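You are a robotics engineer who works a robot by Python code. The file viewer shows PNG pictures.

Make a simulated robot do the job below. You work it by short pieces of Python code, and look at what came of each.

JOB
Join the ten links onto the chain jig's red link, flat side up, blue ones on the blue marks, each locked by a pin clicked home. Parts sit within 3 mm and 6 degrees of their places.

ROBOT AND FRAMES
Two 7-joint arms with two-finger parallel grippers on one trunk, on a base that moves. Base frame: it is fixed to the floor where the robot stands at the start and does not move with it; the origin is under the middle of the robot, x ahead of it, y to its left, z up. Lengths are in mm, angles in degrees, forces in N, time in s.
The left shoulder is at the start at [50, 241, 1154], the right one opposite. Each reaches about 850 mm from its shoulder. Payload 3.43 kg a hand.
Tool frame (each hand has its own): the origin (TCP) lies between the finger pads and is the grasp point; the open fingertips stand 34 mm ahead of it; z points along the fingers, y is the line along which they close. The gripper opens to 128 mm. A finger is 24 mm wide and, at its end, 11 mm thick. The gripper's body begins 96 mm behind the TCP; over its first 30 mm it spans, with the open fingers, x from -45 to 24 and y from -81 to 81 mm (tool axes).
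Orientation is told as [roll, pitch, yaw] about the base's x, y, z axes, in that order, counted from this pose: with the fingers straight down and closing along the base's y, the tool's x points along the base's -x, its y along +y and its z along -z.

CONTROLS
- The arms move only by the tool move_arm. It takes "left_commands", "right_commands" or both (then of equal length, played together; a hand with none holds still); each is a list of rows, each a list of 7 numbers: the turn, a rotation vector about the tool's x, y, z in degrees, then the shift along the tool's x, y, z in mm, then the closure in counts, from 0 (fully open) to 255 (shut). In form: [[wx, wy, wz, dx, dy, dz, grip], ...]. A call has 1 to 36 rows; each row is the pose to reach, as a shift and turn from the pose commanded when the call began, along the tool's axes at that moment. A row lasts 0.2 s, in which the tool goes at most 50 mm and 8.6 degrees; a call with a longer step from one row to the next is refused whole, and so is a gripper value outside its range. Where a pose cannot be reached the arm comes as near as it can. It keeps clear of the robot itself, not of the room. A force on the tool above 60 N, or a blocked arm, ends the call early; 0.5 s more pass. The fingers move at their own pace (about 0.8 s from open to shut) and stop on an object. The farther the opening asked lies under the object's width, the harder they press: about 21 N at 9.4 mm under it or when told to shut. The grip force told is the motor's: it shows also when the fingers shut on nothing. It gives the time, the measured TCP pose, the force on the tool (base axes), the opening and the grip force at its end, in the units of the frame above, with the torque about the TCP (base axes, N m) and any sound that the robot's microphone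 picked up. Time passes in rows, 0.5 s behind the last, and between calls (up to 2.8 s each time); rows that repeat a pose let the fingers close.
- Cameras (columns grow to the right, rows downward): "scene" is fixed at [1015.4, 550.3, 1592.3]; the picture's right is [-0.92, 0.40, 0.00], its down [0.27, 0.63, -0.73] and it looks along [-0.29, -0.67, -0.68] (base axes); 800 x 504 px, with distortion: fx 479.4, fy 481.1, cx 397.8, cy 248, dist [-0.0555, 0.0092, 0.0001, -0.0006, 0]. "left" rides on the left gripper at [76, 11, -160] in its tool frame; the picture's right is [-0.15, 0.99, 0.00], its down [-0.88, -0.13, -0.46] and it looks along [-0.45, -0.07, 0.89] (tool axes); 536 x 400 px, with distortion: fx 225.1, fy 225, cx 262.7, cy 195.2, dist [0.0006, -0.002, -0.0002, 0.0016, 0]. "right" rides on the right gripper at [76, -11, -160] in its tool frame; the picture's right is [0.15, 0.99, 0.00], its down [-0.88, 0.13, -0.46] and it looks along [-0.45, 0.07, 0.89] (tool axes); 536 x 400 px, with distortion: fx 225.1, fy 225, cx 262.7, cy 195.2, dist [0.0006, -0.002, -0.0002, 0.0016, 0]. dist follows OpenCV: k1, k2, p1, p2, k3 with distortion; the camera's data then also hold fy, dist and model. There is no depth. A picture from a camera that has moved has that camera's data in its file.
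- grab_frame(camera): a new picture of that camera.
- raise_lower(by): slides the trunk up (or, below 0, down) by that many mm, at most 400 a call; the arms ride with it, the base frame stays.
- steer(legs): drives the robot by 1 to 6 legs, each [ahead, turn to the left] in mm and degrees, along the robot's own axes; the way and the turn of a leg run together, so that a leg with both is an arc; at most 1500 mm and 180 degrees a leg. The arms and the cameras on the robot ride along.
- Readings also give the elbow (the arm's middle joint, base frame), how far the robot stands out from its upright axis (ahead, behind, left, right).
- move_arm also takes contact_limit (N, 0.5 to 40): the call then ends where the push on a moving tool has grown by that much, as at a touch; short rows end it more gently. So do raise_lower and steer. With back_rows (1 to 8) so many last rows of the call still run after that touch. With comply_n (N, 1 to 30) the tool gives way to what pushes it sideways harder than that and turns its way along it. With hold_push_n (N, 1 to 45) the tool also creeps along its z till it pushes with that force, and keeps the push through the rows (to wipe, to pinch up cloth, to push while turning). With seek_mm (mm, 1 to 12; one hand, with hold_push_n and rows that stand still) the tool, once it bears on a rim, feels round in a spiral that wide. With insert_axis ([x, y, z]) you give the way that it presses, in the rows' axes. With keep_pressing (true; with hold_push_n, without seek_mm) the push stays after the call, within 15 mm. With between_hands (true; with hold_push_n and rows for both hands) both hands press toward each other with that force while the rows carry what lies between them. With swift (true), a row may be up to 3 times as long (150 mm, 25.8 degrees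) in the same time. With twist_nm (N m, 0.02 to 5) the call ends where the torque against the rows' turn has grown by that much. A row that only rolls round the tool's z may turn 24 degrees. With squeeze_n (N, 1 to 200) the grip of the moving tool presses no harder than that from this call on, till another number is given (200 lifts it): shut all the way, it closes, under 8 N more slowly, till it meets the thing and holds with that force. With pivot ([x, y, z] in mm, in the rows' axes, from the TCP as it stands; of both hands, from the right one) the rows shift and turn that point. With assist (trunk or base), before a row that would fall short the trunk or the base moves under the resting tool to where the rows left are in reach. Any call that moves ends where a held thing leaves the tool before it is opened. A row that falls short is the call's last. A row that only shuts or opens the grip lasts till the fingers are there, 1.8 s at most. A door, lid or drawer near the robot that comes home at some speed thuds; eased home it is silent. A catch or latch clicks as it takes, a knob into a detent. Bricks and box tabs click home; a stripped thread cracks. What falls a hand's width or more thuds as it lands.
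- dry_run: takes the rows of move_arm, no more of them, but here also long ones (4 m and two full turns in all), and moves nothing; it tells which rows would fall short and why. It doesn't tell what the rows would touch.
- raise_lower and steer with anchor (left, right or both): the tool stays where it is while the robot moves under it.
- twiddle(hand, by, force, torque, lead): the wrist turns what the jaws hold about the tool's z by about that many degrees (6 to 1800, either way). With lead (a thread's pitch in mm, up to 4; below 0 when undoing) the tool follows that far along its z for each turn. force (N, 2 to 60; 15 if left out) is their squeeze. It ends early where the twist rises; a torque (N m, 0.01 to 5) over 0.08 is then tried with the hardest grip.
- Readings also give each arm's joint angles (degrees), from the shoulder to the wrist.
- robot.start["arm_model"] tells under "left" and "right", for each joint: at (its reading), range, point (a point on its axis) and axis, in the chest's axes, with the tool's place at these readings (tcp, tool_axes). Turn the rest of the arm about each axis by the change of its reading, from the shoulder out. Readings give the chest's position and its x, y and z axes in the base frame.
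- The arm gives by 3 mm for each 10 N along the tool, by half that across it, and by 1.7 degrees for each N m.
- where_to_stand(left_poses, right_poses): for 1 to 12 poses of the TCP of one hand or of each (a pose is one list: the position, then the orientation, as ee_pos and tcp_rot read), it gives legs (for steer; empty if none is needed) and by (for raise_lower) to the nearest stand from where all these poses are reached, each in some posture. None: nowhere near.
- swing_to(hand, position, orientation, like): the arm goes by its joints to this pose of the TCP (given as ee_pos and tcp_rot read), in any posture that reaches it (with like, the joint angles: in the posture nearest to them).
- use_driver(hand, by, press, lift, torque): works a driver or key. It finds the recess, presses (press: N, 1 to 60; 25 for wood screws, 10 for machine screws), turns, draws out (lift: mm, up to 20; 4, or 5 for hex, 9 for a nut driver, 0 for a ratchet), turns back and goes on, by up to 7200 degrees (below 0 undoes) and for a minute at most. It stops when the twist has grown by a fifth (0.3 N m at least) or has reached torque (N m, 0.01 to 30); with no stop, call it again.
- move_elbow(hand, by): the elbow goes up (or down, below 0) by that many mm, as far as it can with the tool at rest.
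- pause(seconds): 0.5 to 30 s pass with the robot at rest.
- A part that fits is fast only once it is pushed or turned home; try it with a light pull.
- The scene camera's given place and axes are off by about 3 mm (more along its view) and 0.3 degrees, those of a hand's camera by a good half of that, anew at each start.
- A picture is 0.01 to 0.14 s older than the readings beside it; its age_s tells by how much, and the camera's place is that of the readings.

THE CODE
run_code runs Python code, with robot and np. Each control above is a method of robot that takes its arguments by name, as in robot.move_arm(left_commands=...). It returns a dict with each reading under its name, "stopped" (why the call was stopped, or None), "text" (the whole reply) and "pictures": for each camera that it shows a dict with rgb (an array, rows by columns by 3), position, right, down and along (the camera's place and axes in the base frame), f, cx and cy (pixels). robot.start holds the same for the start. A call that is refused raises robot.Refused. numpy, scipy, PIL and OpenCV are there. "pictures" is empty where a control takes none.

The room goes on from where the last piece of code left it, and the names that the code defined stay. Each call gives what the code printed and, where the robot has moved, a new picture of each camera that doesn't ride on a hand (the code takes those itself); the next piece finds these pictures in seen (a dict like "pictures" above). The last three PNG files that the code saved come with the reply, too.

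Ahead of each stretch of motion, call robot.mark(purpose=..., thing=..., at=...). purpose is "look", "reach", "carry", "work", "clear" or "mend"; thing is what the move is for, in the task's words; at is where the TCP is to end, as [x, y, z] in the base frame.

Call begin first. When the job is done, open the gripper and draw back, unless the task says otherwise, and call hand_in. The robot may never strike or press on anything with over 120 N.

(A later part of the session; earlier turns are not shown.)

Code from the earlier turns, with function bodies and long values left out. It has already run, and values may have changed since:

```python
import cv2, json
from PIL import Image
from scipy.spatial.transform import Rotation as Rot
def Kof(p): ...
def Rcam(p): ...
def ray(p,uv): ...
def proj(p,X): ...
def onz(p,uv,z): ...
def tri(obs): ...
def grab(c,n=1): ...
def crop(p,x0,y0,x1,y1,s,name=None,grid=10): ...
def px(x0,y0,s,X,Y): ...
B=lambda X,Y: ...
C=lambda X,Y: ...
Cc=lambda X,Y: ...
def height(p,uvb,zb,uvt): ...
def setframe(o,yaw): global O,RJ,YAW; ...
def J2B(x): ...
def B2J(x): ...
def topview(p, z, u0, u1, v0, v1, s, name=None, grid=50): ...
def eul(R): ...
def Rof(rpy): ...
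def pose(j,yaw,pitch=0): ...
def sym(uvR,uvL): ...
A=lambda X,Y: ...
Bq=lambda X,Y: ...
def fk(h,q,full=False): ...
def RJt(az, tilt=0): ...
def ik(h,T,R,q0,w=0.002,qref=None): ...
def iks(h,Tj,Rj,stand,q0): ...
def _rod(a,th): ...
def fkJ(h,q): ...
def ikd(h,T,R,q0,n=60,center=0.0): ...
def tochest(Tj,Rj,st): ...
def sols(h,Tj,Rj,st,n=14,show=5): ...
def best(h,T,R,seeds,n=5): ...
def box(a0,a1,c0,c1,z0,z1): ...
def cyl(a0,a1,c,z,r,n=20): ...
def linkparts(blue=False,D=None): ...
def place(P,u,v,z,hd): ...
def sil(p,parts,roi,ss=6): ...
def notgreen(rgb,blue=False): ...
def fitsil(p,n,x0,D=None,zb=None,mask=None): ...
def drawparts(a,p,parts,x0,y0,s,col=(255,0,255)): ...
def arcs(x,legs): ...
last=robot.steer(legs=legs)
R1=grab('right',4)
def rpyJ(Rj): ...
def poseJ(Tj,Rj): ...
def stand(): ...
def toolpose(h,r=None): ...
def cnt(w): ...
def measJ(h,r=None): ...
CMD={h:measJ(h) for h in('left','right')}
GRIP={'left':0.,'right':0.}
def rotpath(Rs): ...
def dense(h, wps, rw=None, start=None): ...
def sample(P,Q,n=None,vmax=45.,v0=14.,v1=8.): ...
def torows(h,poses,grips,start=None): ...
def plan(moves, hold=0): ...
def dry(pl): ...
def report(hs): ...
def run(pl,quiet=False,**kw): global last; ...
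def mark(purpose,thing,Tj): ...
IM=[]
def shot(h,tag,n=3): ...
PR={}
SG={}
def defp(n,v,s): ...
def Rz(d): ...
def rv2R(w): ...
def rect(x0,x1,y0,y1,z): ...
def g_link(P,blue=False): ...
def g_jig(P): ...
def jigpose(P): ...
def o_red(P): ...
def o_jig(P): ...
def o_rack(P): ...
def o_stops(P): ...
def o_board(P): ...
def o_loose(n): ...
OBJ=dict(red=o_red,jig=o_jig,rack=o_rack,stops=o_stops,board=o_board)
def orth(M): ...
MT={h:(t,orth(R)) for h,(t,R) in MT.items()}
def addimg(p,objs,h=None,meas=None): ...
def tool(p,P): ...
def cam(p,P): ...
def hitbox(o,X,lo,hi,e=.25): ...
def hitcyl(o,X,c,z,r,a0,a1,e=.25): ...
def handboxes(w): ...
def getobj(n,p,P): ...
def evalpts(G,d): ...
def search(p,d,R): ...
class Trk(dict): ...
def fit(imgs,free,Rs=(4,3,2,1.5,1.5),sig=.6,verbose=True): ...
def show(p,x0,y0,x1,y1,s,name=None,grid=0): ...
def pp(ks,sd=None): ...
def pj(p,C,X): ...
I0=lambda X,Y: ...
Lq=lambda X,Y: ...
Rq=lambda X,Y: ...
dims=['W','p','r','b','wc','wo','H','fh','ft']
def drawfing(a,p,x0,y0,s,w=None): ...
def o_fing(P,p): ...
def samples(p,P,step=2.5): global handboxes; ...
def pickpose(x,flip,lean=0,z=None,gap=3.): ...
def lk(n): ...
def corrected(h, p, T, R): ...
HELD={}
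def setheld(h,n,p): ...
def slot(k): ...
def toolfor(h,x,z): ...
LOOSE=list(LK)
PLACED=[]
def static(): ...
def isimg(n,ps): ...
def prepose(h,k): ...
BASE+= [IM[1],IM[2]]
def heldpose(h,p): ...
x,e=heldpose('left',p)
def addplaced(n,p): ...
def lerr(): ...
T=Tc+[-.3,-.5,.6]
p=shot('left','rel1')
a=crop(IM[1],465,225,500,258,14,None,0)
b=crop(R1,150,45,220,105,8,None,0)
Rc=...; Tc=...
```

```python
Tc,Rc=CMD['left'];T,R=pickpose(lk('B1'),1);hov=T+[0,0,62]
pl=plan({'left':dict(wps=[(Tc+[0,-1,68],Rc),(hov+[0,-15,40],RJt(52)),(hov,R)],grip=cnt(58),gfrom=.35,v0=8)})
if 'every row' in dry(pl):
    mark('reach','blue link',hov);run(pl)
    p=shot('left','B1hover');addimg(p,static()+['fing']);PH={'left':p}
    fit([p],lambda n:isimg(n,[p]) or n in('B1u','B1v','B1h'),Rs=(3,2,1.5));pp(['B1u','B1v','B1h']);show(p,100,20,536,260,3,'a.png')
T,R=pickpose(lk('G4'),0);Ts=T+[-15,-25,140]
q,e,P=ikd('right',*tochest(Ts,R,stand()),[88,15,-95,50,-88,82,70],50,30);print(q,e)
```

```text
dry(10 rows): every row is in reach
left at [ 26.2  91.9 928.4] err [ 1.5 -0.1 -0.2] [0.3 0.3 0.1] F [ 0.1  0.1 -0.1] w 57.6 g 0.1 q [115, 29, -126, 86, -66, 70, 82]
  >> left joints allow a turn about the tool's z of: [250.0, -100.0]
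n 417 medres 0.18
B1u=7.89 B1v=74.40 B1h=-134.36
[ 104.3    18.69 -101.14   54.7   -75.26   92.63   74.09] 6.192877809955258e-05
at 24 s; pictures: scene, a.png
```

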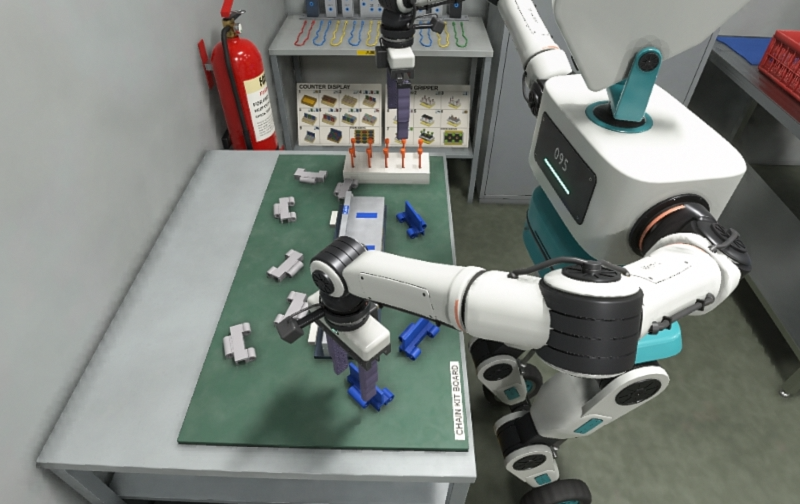

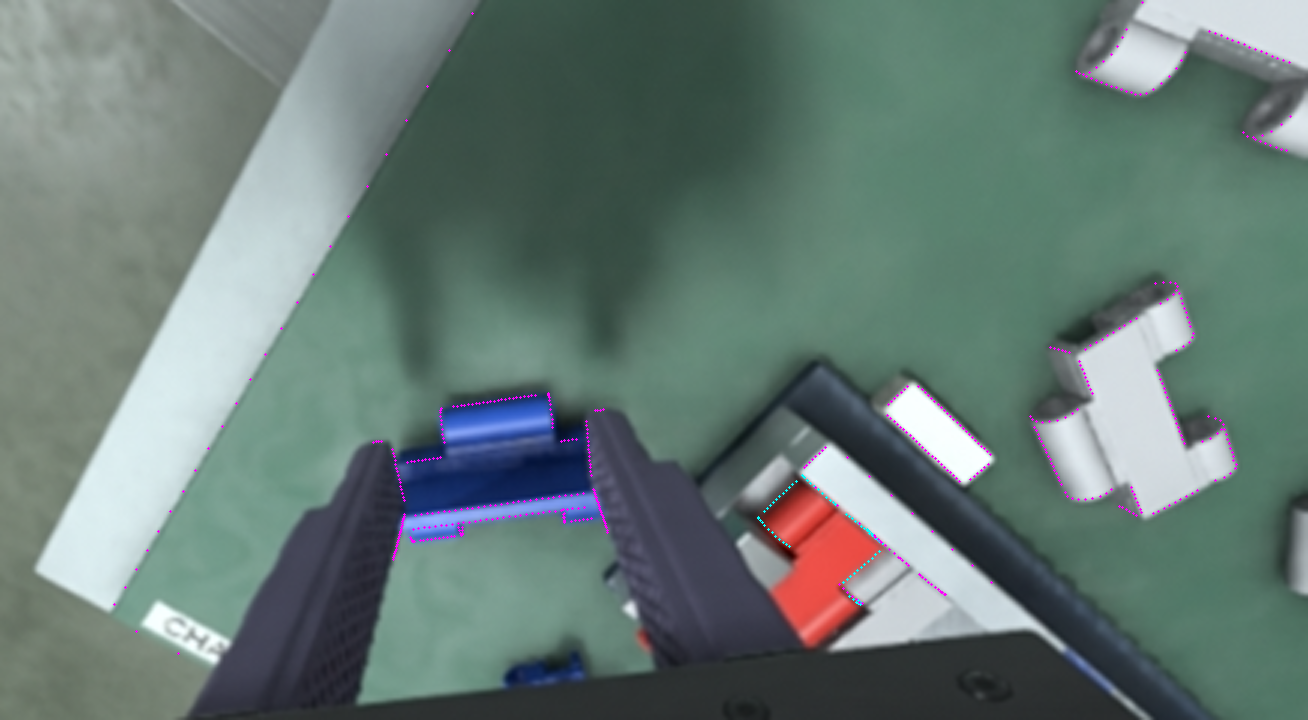

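```python
def chest2J(x,st=None):
    st=st or stand();return Rz(st[2])@x+[st[0],st[1],st[3]]
def simswing(h,q1):
    q0=np.array(last[h+'_joint angles'])
    for s in np.linspace(0,1,9):
        t,r,P,_=fkJ(h,q0+(q1-q0)*s);print('%.2f'%s,chest2J(t).round(),(Rz(stand()[2])@r[:,2]).round(2),'elbow',chest2J(P[3]).round(),'wrist',chest2J(P[5]).round())
simswing('right',q)
```

```text
0.00 [ -34. -469. 1090.] [ 0.  0. -1.] elbow [-264. -662. 1306.] wrist [ -34. -470. 1326.]
0.12 [ -15. -525. 1074.] [ 0.04  0.21 -0.98] elbow [-293. -697. 1247.] wrist [ -25. -574. 1304.]
0.25 [   3. -544. 1031.] [ 0.05  0.41 -0.91] elbow [-292. -711. 1179.] wrist [  -8. -640. 1247.]
0.38 [  29. -519.  982.] [ 0.    0.56 -0.83] elbow [-263. -701. 1118.] wrist [  28. -651. 1178.]
0.50 [  58. -457.  945.] [-0.09  0.63 -0.77] elbow [-211. -671. 1080.] wrist [  79. -607. 1126.]
0.62 [  84. -379.  928.] [-0.19  0.61 -0.77] elbow [-151. -624. 1074.] wrist [ 130. -523. 1109.]
0.75 [ 105. -307.  931.] [-0.25  0.48 -0.84] elbow [ -97. -566. 1101.] wrist [ 165. -421. 1129.]
0.88 [ 130. -258.  953.] [-0.2   0.27 -0.94] elbow [ -63. -501. 1154.] wrist [ 176. -321. 1176.]
1.00 [ 166. -238. 1007.] [-0. -0. -1.] elbow [ -59. -437. 1224.] wrist [ 166. -238. 1243.]
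at 24 s; pictures: none, as the robot has not moved
```

```python
Ts=T+[-15,-25,160]
q,e,P=ikd('right',*tochest(Ts,R,stand()),[112,17,-118,55,-60,82,70],50,0);print(q,e);simswing('right',q)
def swing(h,Tj,Rj,like):
    global last
    ps=poseJ(Tj,Rj);last=robot.swing_to(hand=h,position=ps[:3],orientation=ps[3:],like=[float(x) for x in like]);CMD[h]=(np.array(Tj,float),Rj)
    if last['stopped']: print('STOP',last['stopped']);CMD[h]=measJ(h)
    report([h])
hov=T+[0,0,50]
mark('reach','grey link',hov)
swing('right',Ts,R,q)
pl=plan({'right':dict(wps=[(hov,R)],grip=cnt(58))})
if 'every row' in dry(pl):
    run(pl)
    p=shot('right','G4hover');addimg(p,static()+['fing']);PH['right']=p
    fit([p],lambda n:isimg(n,[p]) or n in('G4u','G4v','G4h'),Rs=(3,2,1.5));pp(['G4u','G4v','G4h']);show(p,0,0,536,260,2.5,'a.png')
```

```text
[ 113.47   15.41 -118.46   53.02  -59.06   87.48   70.24] 0.00221021348806218
0.00 [ -34. -469. 1090.] [ 0.  0. -1.] elbow [-264. -662. 1306.] wrist [ -34. -470. 1326.]
0.12 [ -19. -520. 1070.] [ 0.02  0.25 -0.97] elbow [-294. -698. 1244.] wrist [ -23. -580. 1298.]
0.25 [  -1. -529. 1025.] [ 0.01  0.48 -0.88] elbow [-291. -711. 1174.] wrist [  -4. -643. 1232.]
0.38 [  24. -491.  978.] [-0.05  0.65 -0.76] elbow [-257. -699. 1114.] wrist [  35. -643. 1157.]
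0.50 [  51. -418.  946.] [-0.16  0.71 -0.68] elbow [-200. -665. 1081.] wrist [  89. -586. 1107.]
0.62 [  71. -336.  933.] [-0.28  0.67 -0.69] elbow [-137. -614. 1084.] wrist [ 138. -493. 1096.]
0.75 [  89. -270.  937.] [-0.33  0.51 -0.79] elbow [ -86. -552. 1123.] wrist [ 168. -391. 1124.]
0.88 [ 118. -237.  962.] [-0.25  0.28 -0.93] elbow [ -61. -487. 1188.] wrist [ 177. -303. 1181.]
1.00 [ 166. -238. 1027.] [ 0. -0. -1.] elbow [ -71. -423. 1266.] wrist [ 166. -238. 1263.]
right at [ 166.6 -237.1 1026.4] err [ 0.5  0.5 -0.2] [0.  0.  0.1] F [0.1 0.3 0. ] w 128.0 g 0.0 q [113, 16, -116, 53, -61, 88, 71]
dry(5 rows): every row is in reach
right at [ 181.3 -212.   917.2] err [0.2 0.7 0.6] [0.  0.  0.1] F [-0.5  0.1  0.1] w 57.5 g 0.2 q [101, 11, -118, 47, -64, 79, 70]
  >> right joints allow a turn about the tool's z of: [110.0, -240.0]
n 509 medres 0.18
G4u=201.77 G4v=-223.86 G4h=-29.03
at 31 s; pictures: scene, a.png
```

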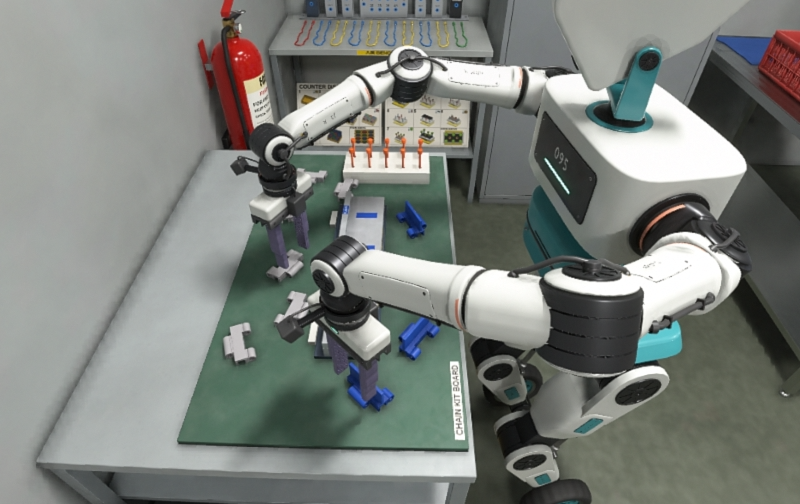

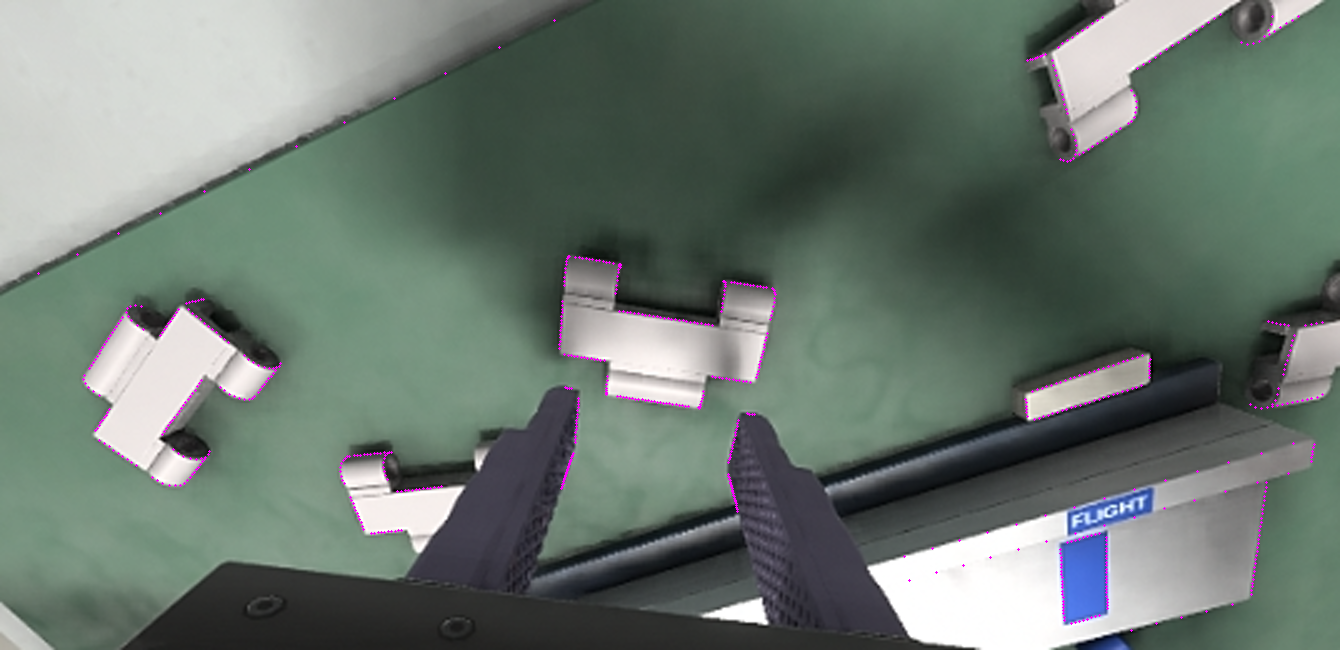

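```python
BASE+=[PH['left'],PH['right']]
def refit(v=True):
    sd=fit(BASE,lambda n:True,Rs=(2,1.5,1.5))
    if v:
        pp(dims+'zb zj ju jv jy jw ru rv mu mv'.split())
        for c in('left','right'): pp([c+str(i) for i in range(6)],sd)
refit()
def nm(n): return 'blue link' if n[0]=='B' else 'grey link'
def grasp(h,n,flip,lean=0,wopen=54):
    T,R=corrected(h,PH[h],*pickpose(lk(n),flip,lean));mark('reach',nm(n),T)
    pl=plan({h:dict(wps=[(T+[0,0,22],R),(T,R)],rw=8,vmax=20,v0=8,v1=4,grip=cnt(wopen))})
    ps,gs=pl[h];ps.append(ps[-1]);gs.append(255.)
    run(pl)
    p=shot(h,n+'grip');addimg(p,static())
    fit([p],lambda k:isimg(k,[p]) or k in(n+'u',n+'v',n+'h'),Rs=(3,2,1.5,1.5))
    ok=39<last[h+'_gripper_width']<43 and not last['stopped']
    if ok:
        setheld(h,n,p);LOOSE.remove(n);p['objs']=static()+[n+'held'];p['held']=n
    return ok
def azof(R): return np.degrees(np.arctan2(R[1,0],R[0,0]))
def turned(R,d): return Rz(d)@R
def prepose(h,k):
    T,R=toolfor(h,slot(k),PR['zj']);return T+[-2.5,-20,5],R
def carry(h,turn=None,via=None,lift=70):
    n=HELD[h][0];k=len(PLACED)+1;Tc,Rc=CMD[h];T,R=prepose(h,k)
    d=(azof(R)-azof(Rc)+180)%360-180 if turn is None else turn
    A_=Tc+[0,0,lift];B_=T+[0,-5,max(48,A_[2]-T[2])]
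    wps=[(A_,turned(Rc,d*.03)),((A_+B_)/2 if via is None else via,turned(Rc,d*.5)),(B_,turned(R,-d*.06)),(T,R)]
    pl=plan({h:dict(wps=wps,rw=25,v1=5)})
    if 'every row' not in dry(pl): return False
    mark('carry',nm(n),T);run(pl)
    p=shot(h,'pre%d'%k);addimg(p,static()+[n+'held']);PH[h]=p;look(h,p);return True
def look(h,p):
    n=HELD[h][0];k=len(PLACED)
    fit([p],lambda s:isimg(s,[p]) or s.startswith(n+'H') or s in('L%du'%k,'L%dv'%k,'L%dh'%k),Rs=(3,2,1.5,1.5));pp([n+'H'+c for c in 'xyzrpw'])
    x,e=heldpose(h,p);print('held off',(x-np.r_[slot(k+1)[:2],PR['zj']]).round(2),e,end=' ');lerr()
if grasp('right','G4',0) and carry('right'): show(PH['right'],150,20,400,220,4,'a.png')
```

```text
n 5344 medres 0.15
W=82.86 p=38.17 r=7.78 b=20.64 wc=41.10 wo=20.23 H=15.31 fh=31.94 ft=5.17 zb=830.15 zj=865.19 ju=-3.00 jv=8.11 jy=-0.06 jw=81.48 ru=39.76 rv=-35.15 mu=39.50 mv=-149.57
left0=-0.05(0.21) left1=-0.81(0.17) left2=1.06(0.38) left3=0.01(0.05) left4=0.06(0.04) left5=-0.04(0.04)
right0=-0.37(0.28) right1=0.28(0.22) right2=-1.39(0.43) right3=-0.09(0.08) right4=0.05(0.06) right5=0.09(0.05)
right at [ 181.9 -211.   868.8] err [0.4 0.8 1.3] [-0.1  0.1 -0.1] F [-0.1  0.1  0.8] w 40.8 g 21.4 q [96, 10, -119, 45, -66, 75, 70]
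  >> right joints allow a turn about the tool's z of: [110.0, -240.0]
n 304 medres 0.17
in hand [23.55  0.   36.8 ]
dry(18 rows): every row is in reach
right at [  34.7 -147.5  906.5] err [ 0.5 -0.5 -0.5] [ 0.2 -0.   0. ] F [-0.1  0.2 -0.9] w 40.8 g 21.0 q [103, 17, -109, 86, -76, 75, -14]
  >> right joints allow a turn about the tool's z of: [200.0, -160.0]
n 619 medres 0.22
G4Hx=-0.05 G4Hy=0.26 G4Hz=-0.48 G4Hr=-0.00 G4Hp=-0.38 G4Hw=0.33
held off [ -4.26 -20.79   3.91] [ 0.01 -0.71 90.24] L1 [ 0.2  -1.16  0.14];
at 37 s; pictures: scene, a.png
```

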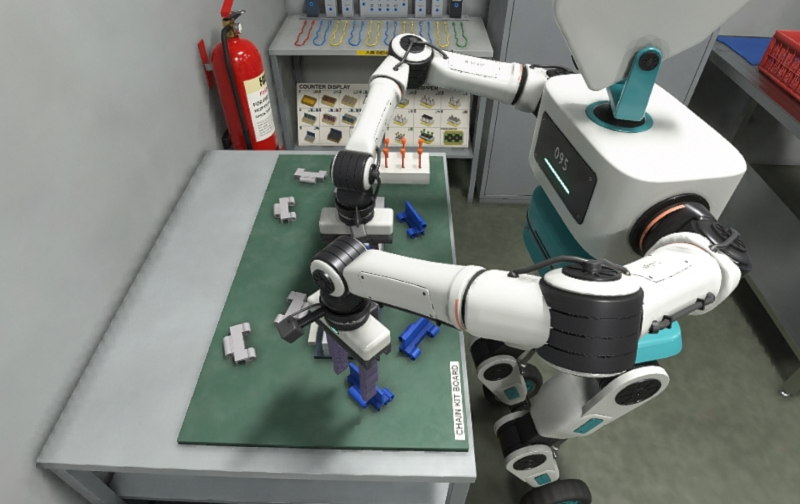

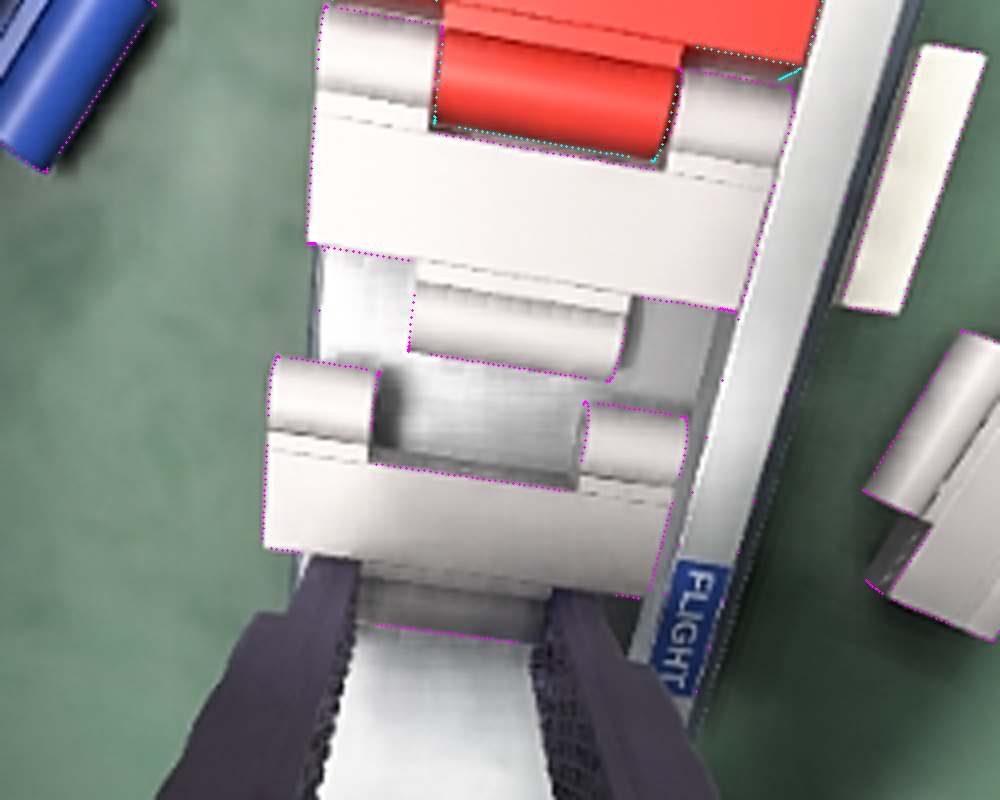

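```python
def slidein(h,dv=.2,dz=.8):
    p=PH[h];n=HELD[h][0];k=len(PLACED)+1
    T,R=corrected(h,p,*toolfor(h,slot(k),PR['zj']));T=T+[-.1,dv,dz]
    dz_=Rot.from_matrix(R@CMD[h][1].T).as_rotvec();R=rv2R(np.degrees(dz_)*[.5,.5,1])@CMD[h][1]
    pl=plan({h:dict(wps=[(T+[0,-17,1.5],R),(T+[0,-4,.4],R),(T,R)],rw=2,vmax=6,v0=4,v1=1.5)})
    mark('carry',nm(n),T);run(pl,contact_limit=8)
    p=shot(h,'in%d'%k);addimg(p,static()+[n+'held']);PH[h]=p;look(h,p)
for c,s in zip('zrp',(.3,.15,.25)): SG['G4H'+c]=s
look('right',PH['right'])
slidein('right',dv=.4);show(PH['right'],150,20,400,220,4,'a.png');
```

```text
n 620 medres 0.22
G4Hx=-0.07 G4Hy=0.26 G4Hz=-0.35 G4Hr=-0.00 G4Hp=-0.11 G4Hw=0.33
held off [ -4.26 -20.81   4.05] [ 0.01 -0.44 90.24] L1 [ 0.2  -1.17  0.13]; 
right at [  38.1 -125.8  904.1] err [-0.1 -0.3  0.2] [-0.2  0.1  0.1] F [-2.1 -2.1 -0.6] w 40.8 g 21.3 q [102, 12, -109, 81, -76, 76, -14]
  >> right joints allow a turn about the tool's z of: [200.0, -160.0]
n 690 medres 0.22
G4Hx=-0.13 G4Hy=-0.03 G4Hz=0.20 G4Hr=0.00 G4Hp=0.06 G4Hw=0.31
held off [0.37 0.5  1.43] [ 0.15  0.45 90.11] L1 [0.1  0.04 0.23];
at 38 s; pictures: scene, a.png
```

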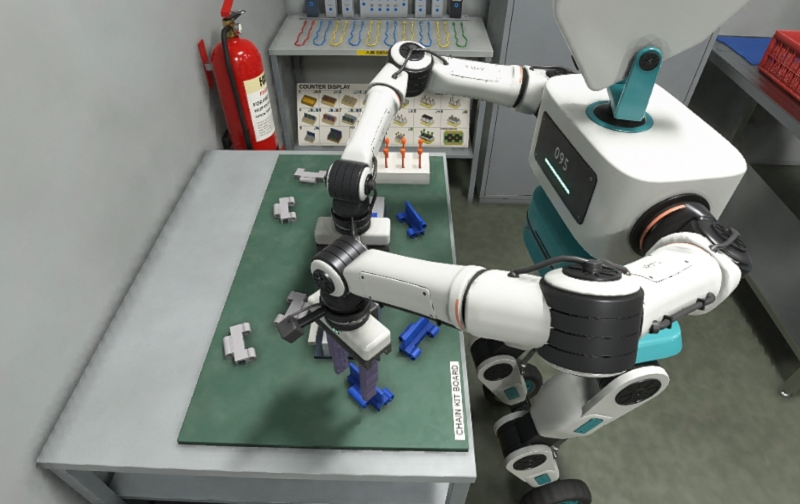

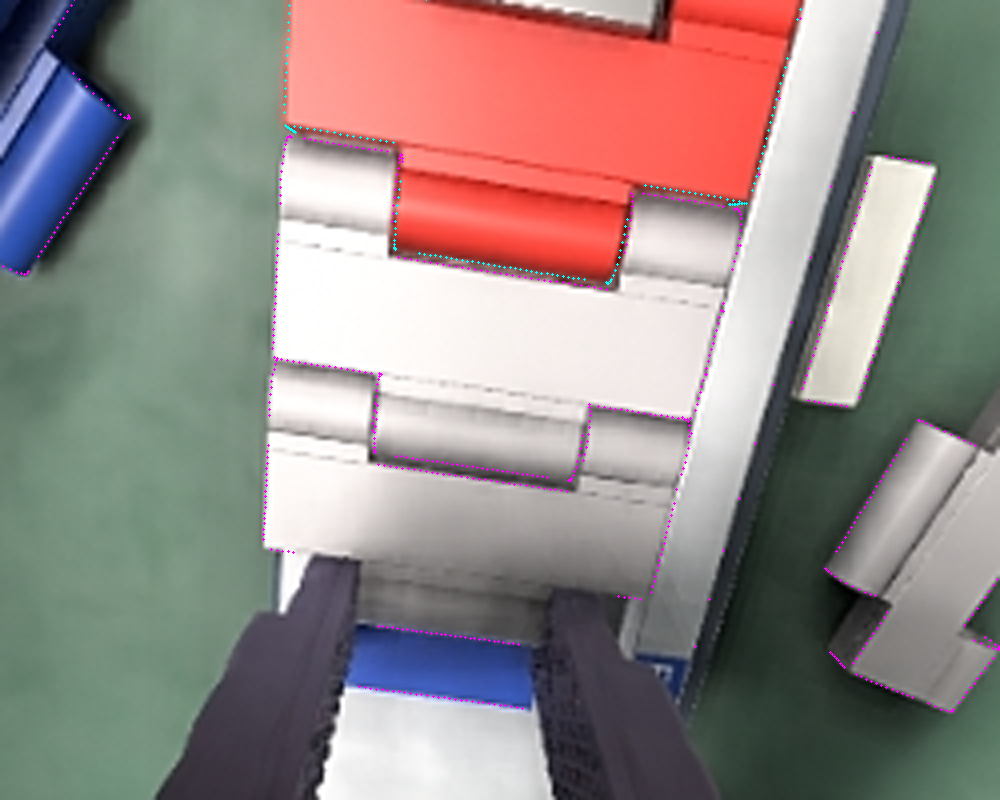

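```python
def release(h):
    p=PH[h];n=HELD[h][0];k=len(PLACED)+1;x,e=heldpose(h,p);off=x-np.r_[slot(k)[:2],PR['zj']];F=RJ.T@np.array(last[h+'_wrist_force'])
    d=np.array([-.7*off[0]+.15*min(0,F[0]+.7),-.7*(off[1]-.15),-off[2]+.1]);Tc,Rc=CMD[h];T=Tc+d;print('set down by',d.round(2))
    return [(T,Rc),(T,Rc)],[255.,cnt(51)]
def leave(h,wps,grip,purpose,thing,lift=60,**kw):
    # set down, open, rise and go on along wps
    ps0,gs0=release(h);keep=CMD[h];g=GRIP[h];T,R=ps0[-1];CMD[h]=(T,R);GRIP[h]=gs0[-1]
    pl=plan({h:dict(wps=[(T+[0,-1.5,lift],R)]+wps,grip=grip,gfrom=.4,v0=8,**kw)});CMD[h]=keep;GRIP[h]=g
    if 'every row' not in dry({h:(ps0+pl[h][0],gs0+pl[h][1])}): return False
    mark('carry',nm(HELD[h][0]),T);run({h:(ps0,gs0)},quiet=True);addplaced(HELD[h][0],None)
    mark(purpose,thing,wps[-1][0]);run(pl);return True
def hovershot(h,n):
    p=shot(h,n+'hover');addimg(p,static()+['fing']);PH[h]=p
    fit([p],lambda k:isimg(k,[p]) or k in(n+'u',n+'v',n+'h'),Rs=(3,2,1.5));pp([n+c for c in 'uvh']);return p
Tc,Rc=CMD['right']
for fl,ln in((0,-18),(1,-14)):
    T,R=pickpose(lk('G5'),fl,ln);hov=T+[0,0,50]
    pl=plan({'right':dict(wps=[(Tc+[0,0,60],Rc),(hov+[-15,15,40],turned(R,-10 if fl==0 else 10)),(hov,R),(T,R)])});dry(pl)
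```

```text
dry(17 rows): every row is in reach
dry(14 rows): every row is in reach
at 38 s; pictures: scene
```

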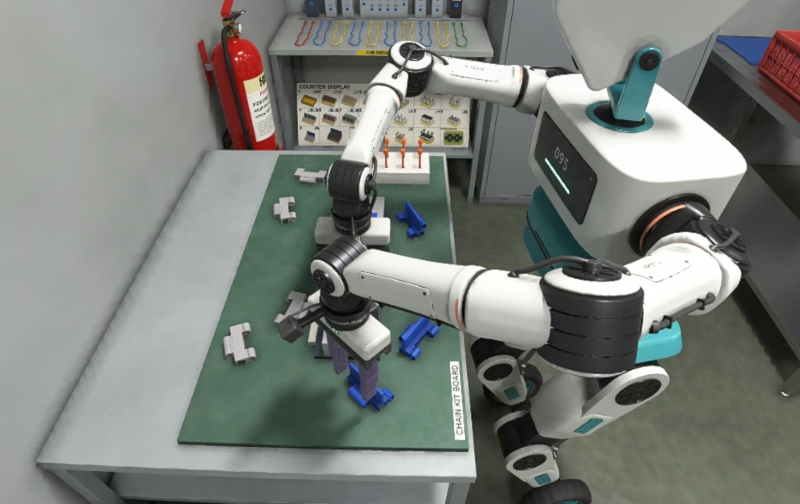

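```python
_setheld=setheld
def setheld(h,n,p):
    _setheld(h,n,p)
    for c,s in zip('zrp',(.3,.15,.25)): SG[n+'H'+c]=s
for ln in(-12,-15,-18):
    T,R=pickpose(lk('G5'),0,ln);hov=T+[0,0,50]
    if 'every row' in dry(plan({'right':dict(wps=[(Tc+[0,0,60],Rc),(hov+[-15,15,40],turned(R,-10)),(hov,R),(T+[3,0,0],R)])})): break
LEAN5=ln;print(ln)
if leave('right',[(hov+[-15,15,45],turned(R,-10)),(hov,R)],cnt(58),'reach','grey link'):
    p=hovershot('right','G5');show(p,0,0,536,260,2.5,'b.png')
    if grasp('left','B1',1) and carry('left'): show(PH['left'],130,60,420,260,4,'a.png')
```

```text
dry(17 rows): every row is in reach
-12
set down by [-0.48 -0.24 -1.33]
dry(19 rows): every row is in reach
right at [ 265.5 -415.5  919.5] err [0.  0.  0.6] [0.1 0.2 0. ] F [ 0.   0.2 -0.1] w 57.9 g 0.0 q [95, 34, -103, 45, -81, 74, -172]
  >> right joints allow a turn about the tool's z of: [350.0, 0.0]
n 325 medres 0.13
G5u=246.97 G5v=-419.68 G5h=-166.42
left at [ 25.5  91.9 869.4] err [0.9 0.6 1.4] [ 0.  -0.1  0.1] F [0.7 0.6 0. ] w 40.9 g 21.3 q [107, 30, -125, 87, -72, 65, 84]
  >> left joints allow a turn about the tool's z of: [250.0, -90.0]
n 163 medres 0.12
in hand [-24.18   0.    38.61]
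dry(20 rows): every row is in reach
left at [  32.5 -186.   909. ] err [-1.6 -0.3  0.2] [ 0.1 -0.3 -0.1] F [ 0.1  0.  -0.5] w 40.9 g 20.8 q [98, -8, -104, 64, -76, 80, -31]
  >> left joints allow a turn about the tool's z of: [140.0, -210.0]
n 196 medres 0.12
B1Hx=0.22 B1Hy=0.00 B1Hz=-0.04 B1Hr=-0.02 B1Hp=-0.07 B1Hw=0.29
held off [ -4.45 -20.82   5.68] [-0.29 -0.18 90.2 ] L1 [0.1  0.04 0.23]; L2 [ 0.01  0.22 -0.02];
at 50 s; pictures: scene, b.png, a.png
```

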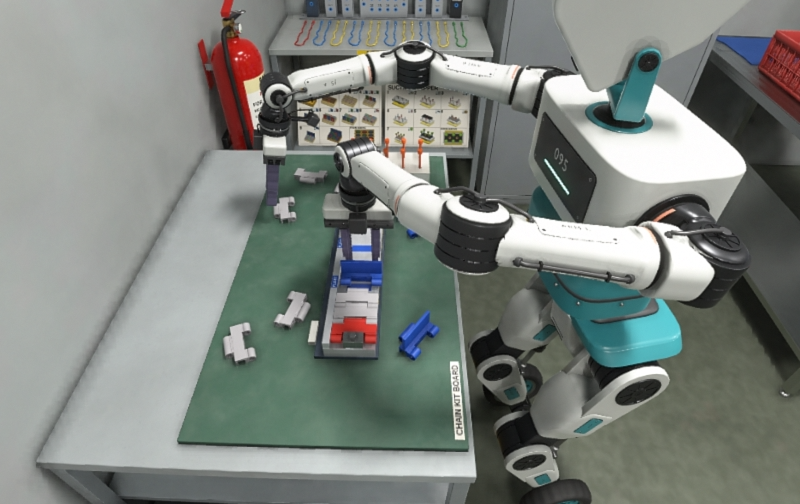

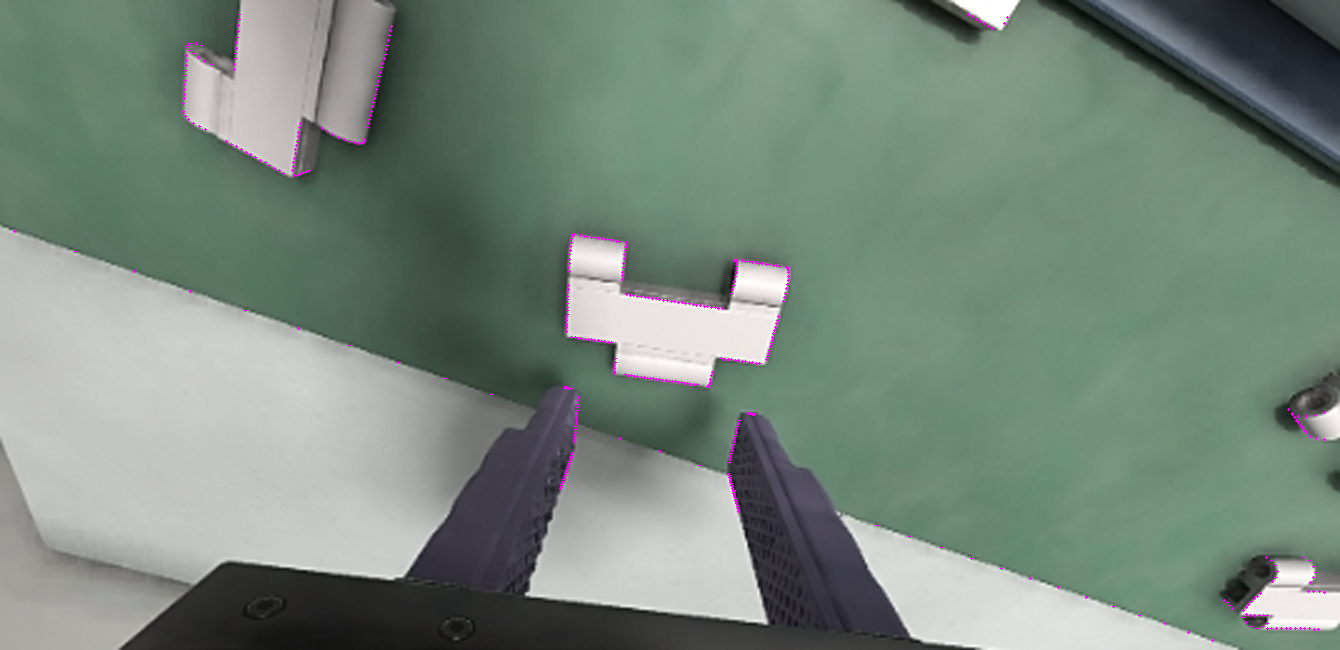

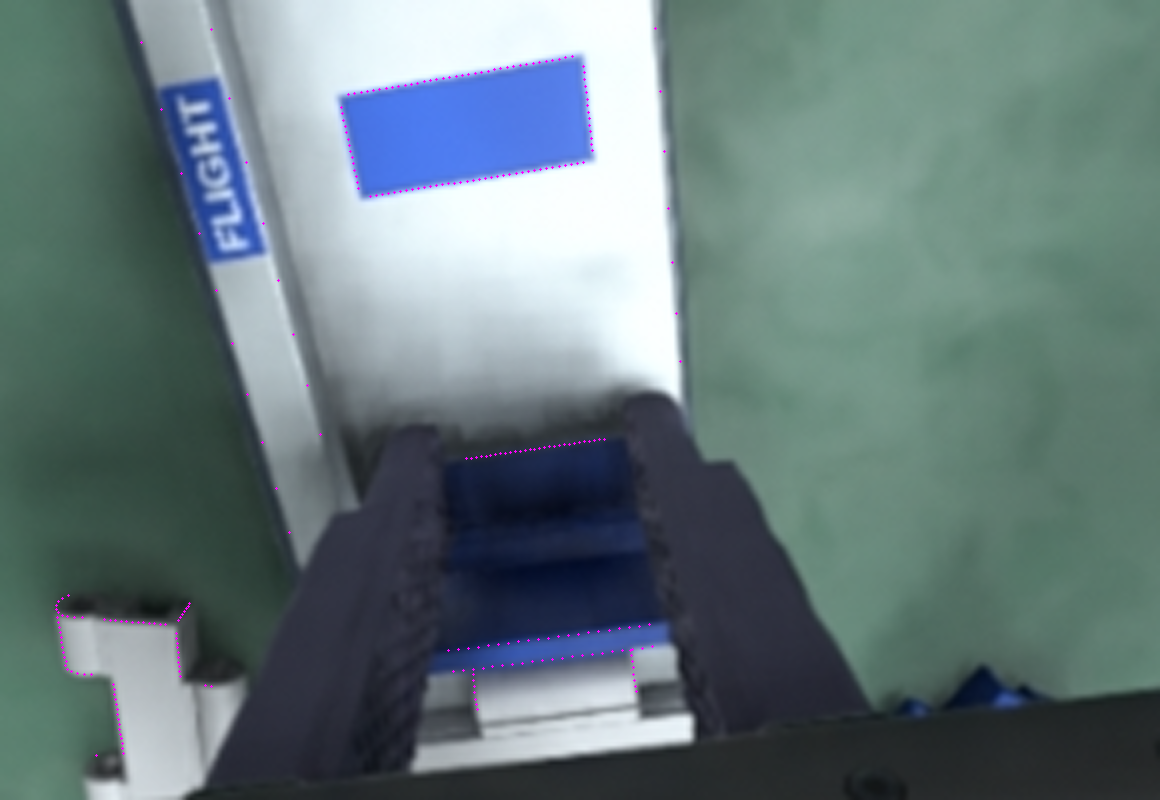

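```python
def slidein(h,dv=0.,dz=.6,du=-.35):
    p=PH[h];n=HELD[h][0];k=len(PLACED)+1
    T,R=corrected(h,p,*toolfor(h,slot(k),PR['zj']));T=T+[du,dv,dz]
    dz_=Rot.from_matrix(R@CMD[h][1].T).as_rotvec();R=rv2R(np.degrees(dz_)*[.5,.5,1])@CMD[h][1]
    pl=plan({h:dict(wps=[(T+[0,-17,1.5],R),(T+[0,-4,.4],R),(T,R)],rw=2,vmax=6,v0=4,v1=1.5)})
    mark('carry',nm(n),T);run(pl,contact_limit=8)
    p=shot(h,'in%d'%k);addimg(p,static()+[n+'held']);PH[h]=p;look(h,p)
slidein('left');show(PH['left'],130,60,420,260,3,'a.png')
def scenecheck(ks,name='b.png',box=(300,190,410,350),excl=None):
    s=grab('scene',4);addimg(s,['red','jig','stops']+['L%d'%k for k in range(1,len(PLACED)+1)],'scene')
    keep=dict(PR);fit([s],lambda n:any(n in('L%du'%k,'L%dv'%k,'L%dh'%k) for k in ks),Rs=(1.5,1.5));lerr();PR.update(keep);crop(s,*box,6,name,0);return s
s=scenecheck([1,2])
```

```text
left at [  38.  -163.7  904.4] err [-0.3  1.1  0.6] [ 0.1  0.1 -0.1] F [-0.4  0.4  0.1] w 40.9 g 21.1 q [98, -4, -105, 66, -76, 80, -33]
  >> left joints allow a turn about the tool's z of: [140.0, -210.0]
n 214 medres 0.17
B1Hx=0.31 B1Hy=0.00 B1Hz=0.02 B1Hr=-0.01 B1Hp=-0.04 B1Hw=0.16
held off [0.02 0.94 0.49] [ 0.25  0.02 89.7 ] L1 [0.1  0.04 0.23]; L2 [-0.01 -2.11 -0.45]; 
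n 263 medres 0.20
L1 [0.17 0.66 0.2 ]; L2 [-0.19  0.93  0.01];
at 51 s; pictures: scene, a.png, b.png
```

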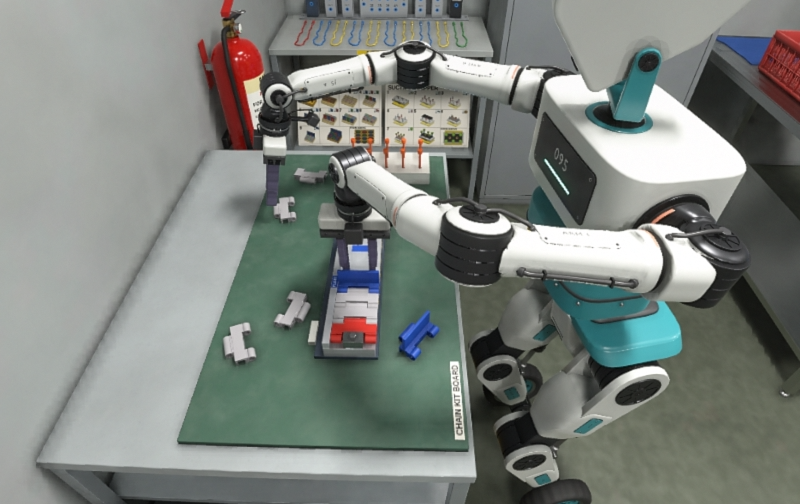

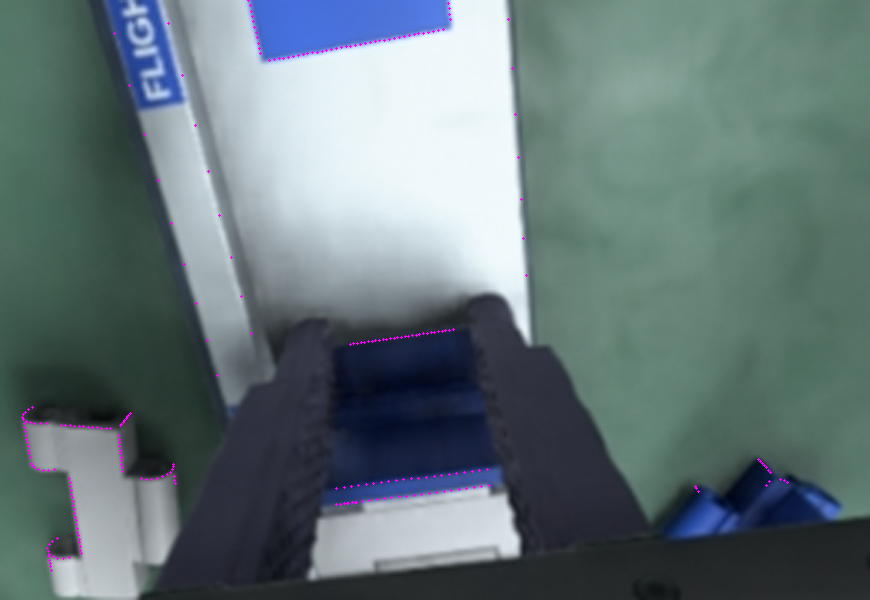

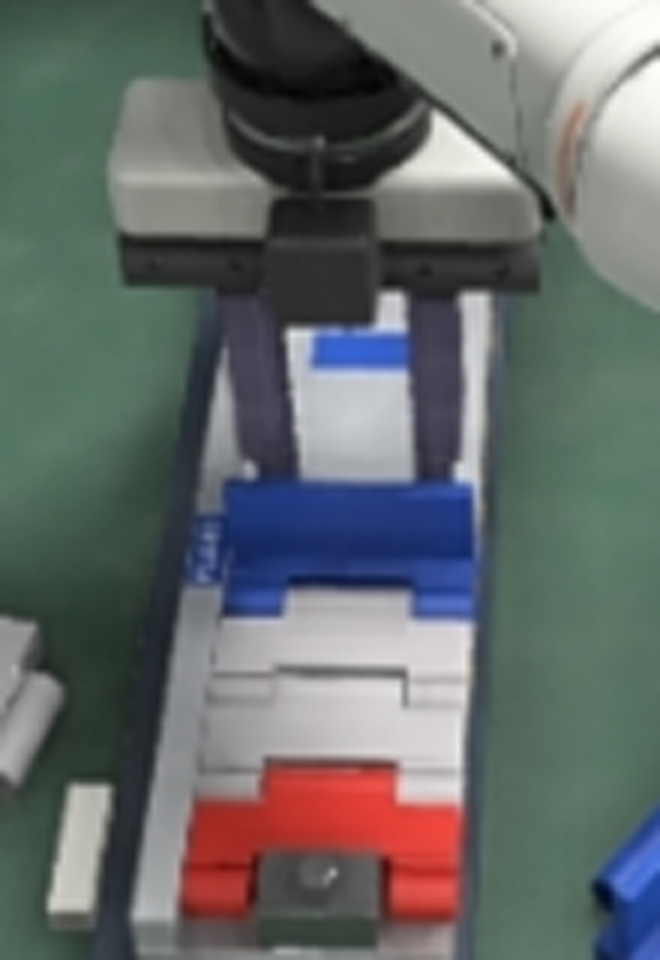

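```python
for c,v in zip('uvh',slot(2)+[0,.3,0]): PR['L2'+c]=v
def look(h,p):
    n=HELD[h][0];k=len(PLACED);a,b=HELD[h][1](PR);fr=('L%du'%k,'L%dv'%k,'L%dh'%k) if a[0,0]>0 else ()
    fit([p],lambda s:isimg(s,[p]) or s.startswith(n+'H') or s in fr,Rs=(3,2,1.5,1.5));pp([n+'H'+c for c in 'xyzrpw'])
    x,e=heldpose(h,p);print('held off',(x-np.r_[slot(k+1)[:2],PR['zj']]).round(2),e,end=' ');lerr()
park=np.array([-14,230,985.])
if leave('left',[(park+[20,-150,0],RJt(-130)),(park,RJt(-159))],cnt(58),'clear','blue link',lift=75):
    if grasp('right','G5',0,LEAN5) and carry('right'): show(PH['right'],150,0,400,220,4,'a.png')
```

```text
set down by [-0.01 -0.55 -0.39]
dry(15 rows): every row is in reach
left at [-13.2 231.5 987.6] err [0.8 1.5 2.6] [ 0.1 -0.4 -0. ] F [0.1 0.3 0.3] w 58.1 g 0.0 q [106, 54, -101, 88, -81, 92, -135]
  >> left joints allow a turn about the tool's z of: [30.0, -310.0]
right at [ 267.3 -412.2  867.2] err [ 0.   1.3 -1.2] [-0.   0.1 -0.2] F [0.7 0.1 0.3] w 40.4 g 21.0 q [89, 33, -103, 44, -82, 68, -172]
  >> right joints allow a turn about the tool's z of: [350.0, 0.0]
n 209 medres 0.16
in hand [26.8   0.   32.82]
dry(17 rows): every row is in reach
right at [  33.2 -219.4  906.9] err [-0.9 -0.3 -1. ] [0.2 0.1 0. ] F [-0.   0.5  0.1] w 40.4 g 21.6 q [103, 20, -111, 90, -80, 86, -14]
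  >> right joints allow a turn about the tool's z of: [200.0, -150.0]
n 594 medres 0.23
G5Hx=0.41 G5Hy=0.23 G5Hz=0.34 G5Hr=-0.03 G5Hp=0.10 G5Hw=0.32
held off [ -4.2  -19.65   3.  ] [ 0.03 -0.22 90.36] L1 [0.1  0.04 0.23]; L2 [0.  0.3 0. ]; L3 [ 0.31 -0.68 -0.08];
at 61 s; pictures: scene, a.png
```

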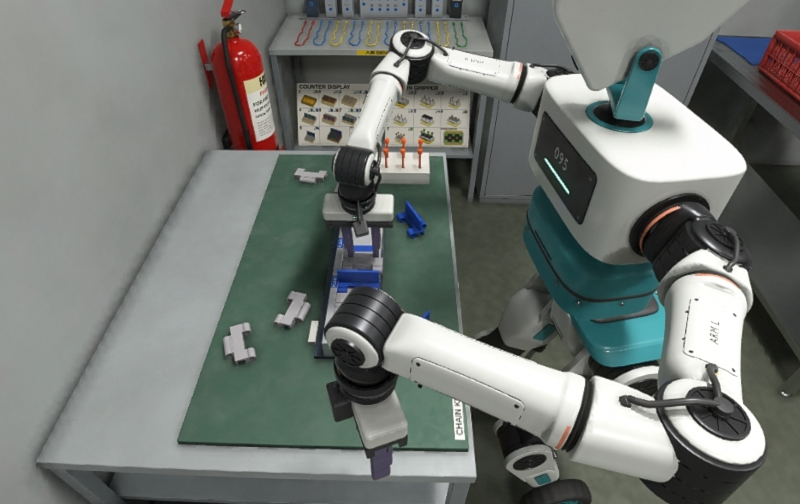

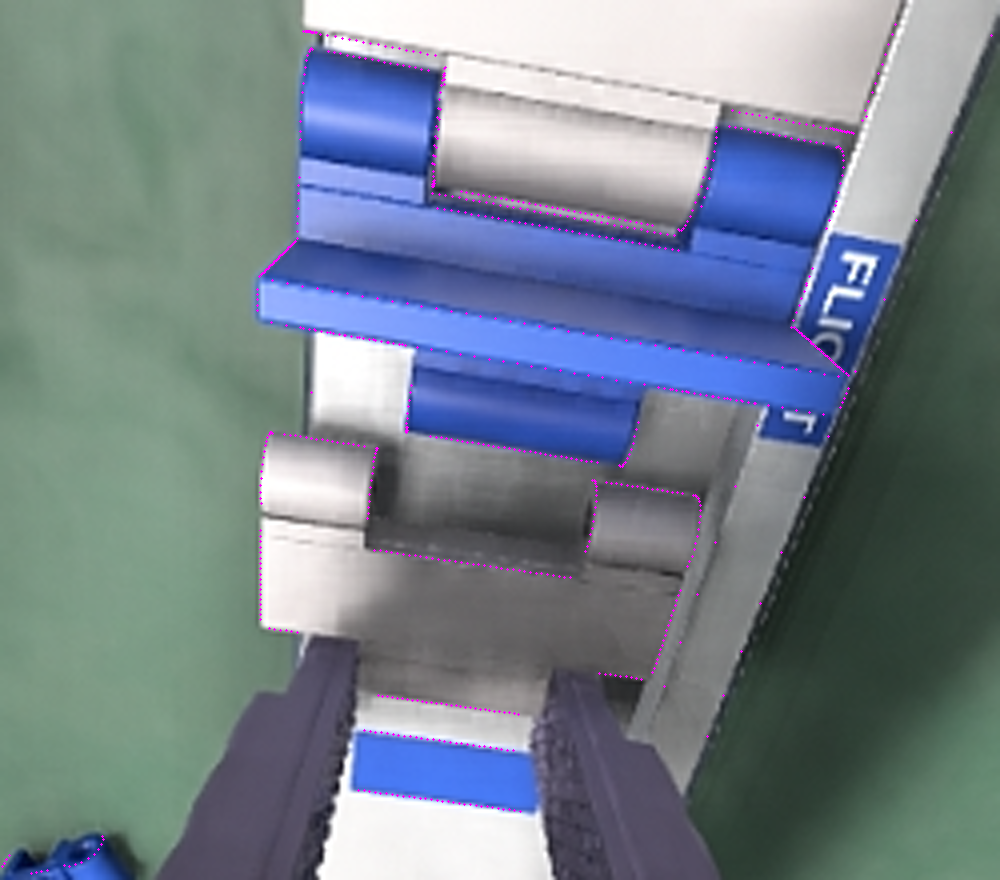

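```python
def look(h,p):
    n=HELD[h][0];k=len(PLACED);a,b=HELD[h][1](PR);fr=['L%d%s'%(j,c) for j in(k-1,k) for c in 'uvh'] if a[0,0]>0 else ()
    fit([p],lambda s:isimg(s,[p]) or s.startswith(n+'H') or s in fr,Rs=(3,2,1.5,1.5),verbose=False);pp([n+'H'+c for c in 'xyzrpw'])
    x,e=heldpose(h,p);print('held off',(x-np.r_[slot(k+1)[:2],PR['zj']]).round(2),e,end=' ');lerr()
look('right',PH['right'])
slidein('right',dv=.6,du=-.2);show(PH['right'],150,0,400,220,4,'a.png');
```

```text
G5Hx=0.41 G5Hy=0.23 G5Hz=0.34 G5Hr=-0.03 G5Hp=0.10 G5Hw=0.32
held off [ -4.26 -19.44   3.14] [ 0.06 -0.17 90.29] L1 [0.1  0.04 0.23]; L2 [0.08 1.29 0.27]; L3 [ 0.33 -0.47 -0.15]; 
right at [  36.9 -198.8  905.7] err [-1.1  0.1  0.3] [-0.1  0.2 -0.2] F [-0.9 -0.1 -0.5] w 40.4 g 20.8 q [102, 16, -110, 85, -79, 86, -14]
  >> right joints allow a turn about the tool's z of: [190.0, -150.0]
G5Hx=-0.12 G5Hy=0.37 G5Hz=-0.10 G5Hr=-0.04 G5Hp=-0.04 G5Hw=0.29
held off [-0.48 -1.07  1.31] [ 0.12  0.15 89.76] L1 [0.1  0.04 0.23]; L2 [-0.37  1.07  0.3 ]; L3 [ 0.04 -0.53 -0.21];
at 62 s; pictures: scene, a.png
```

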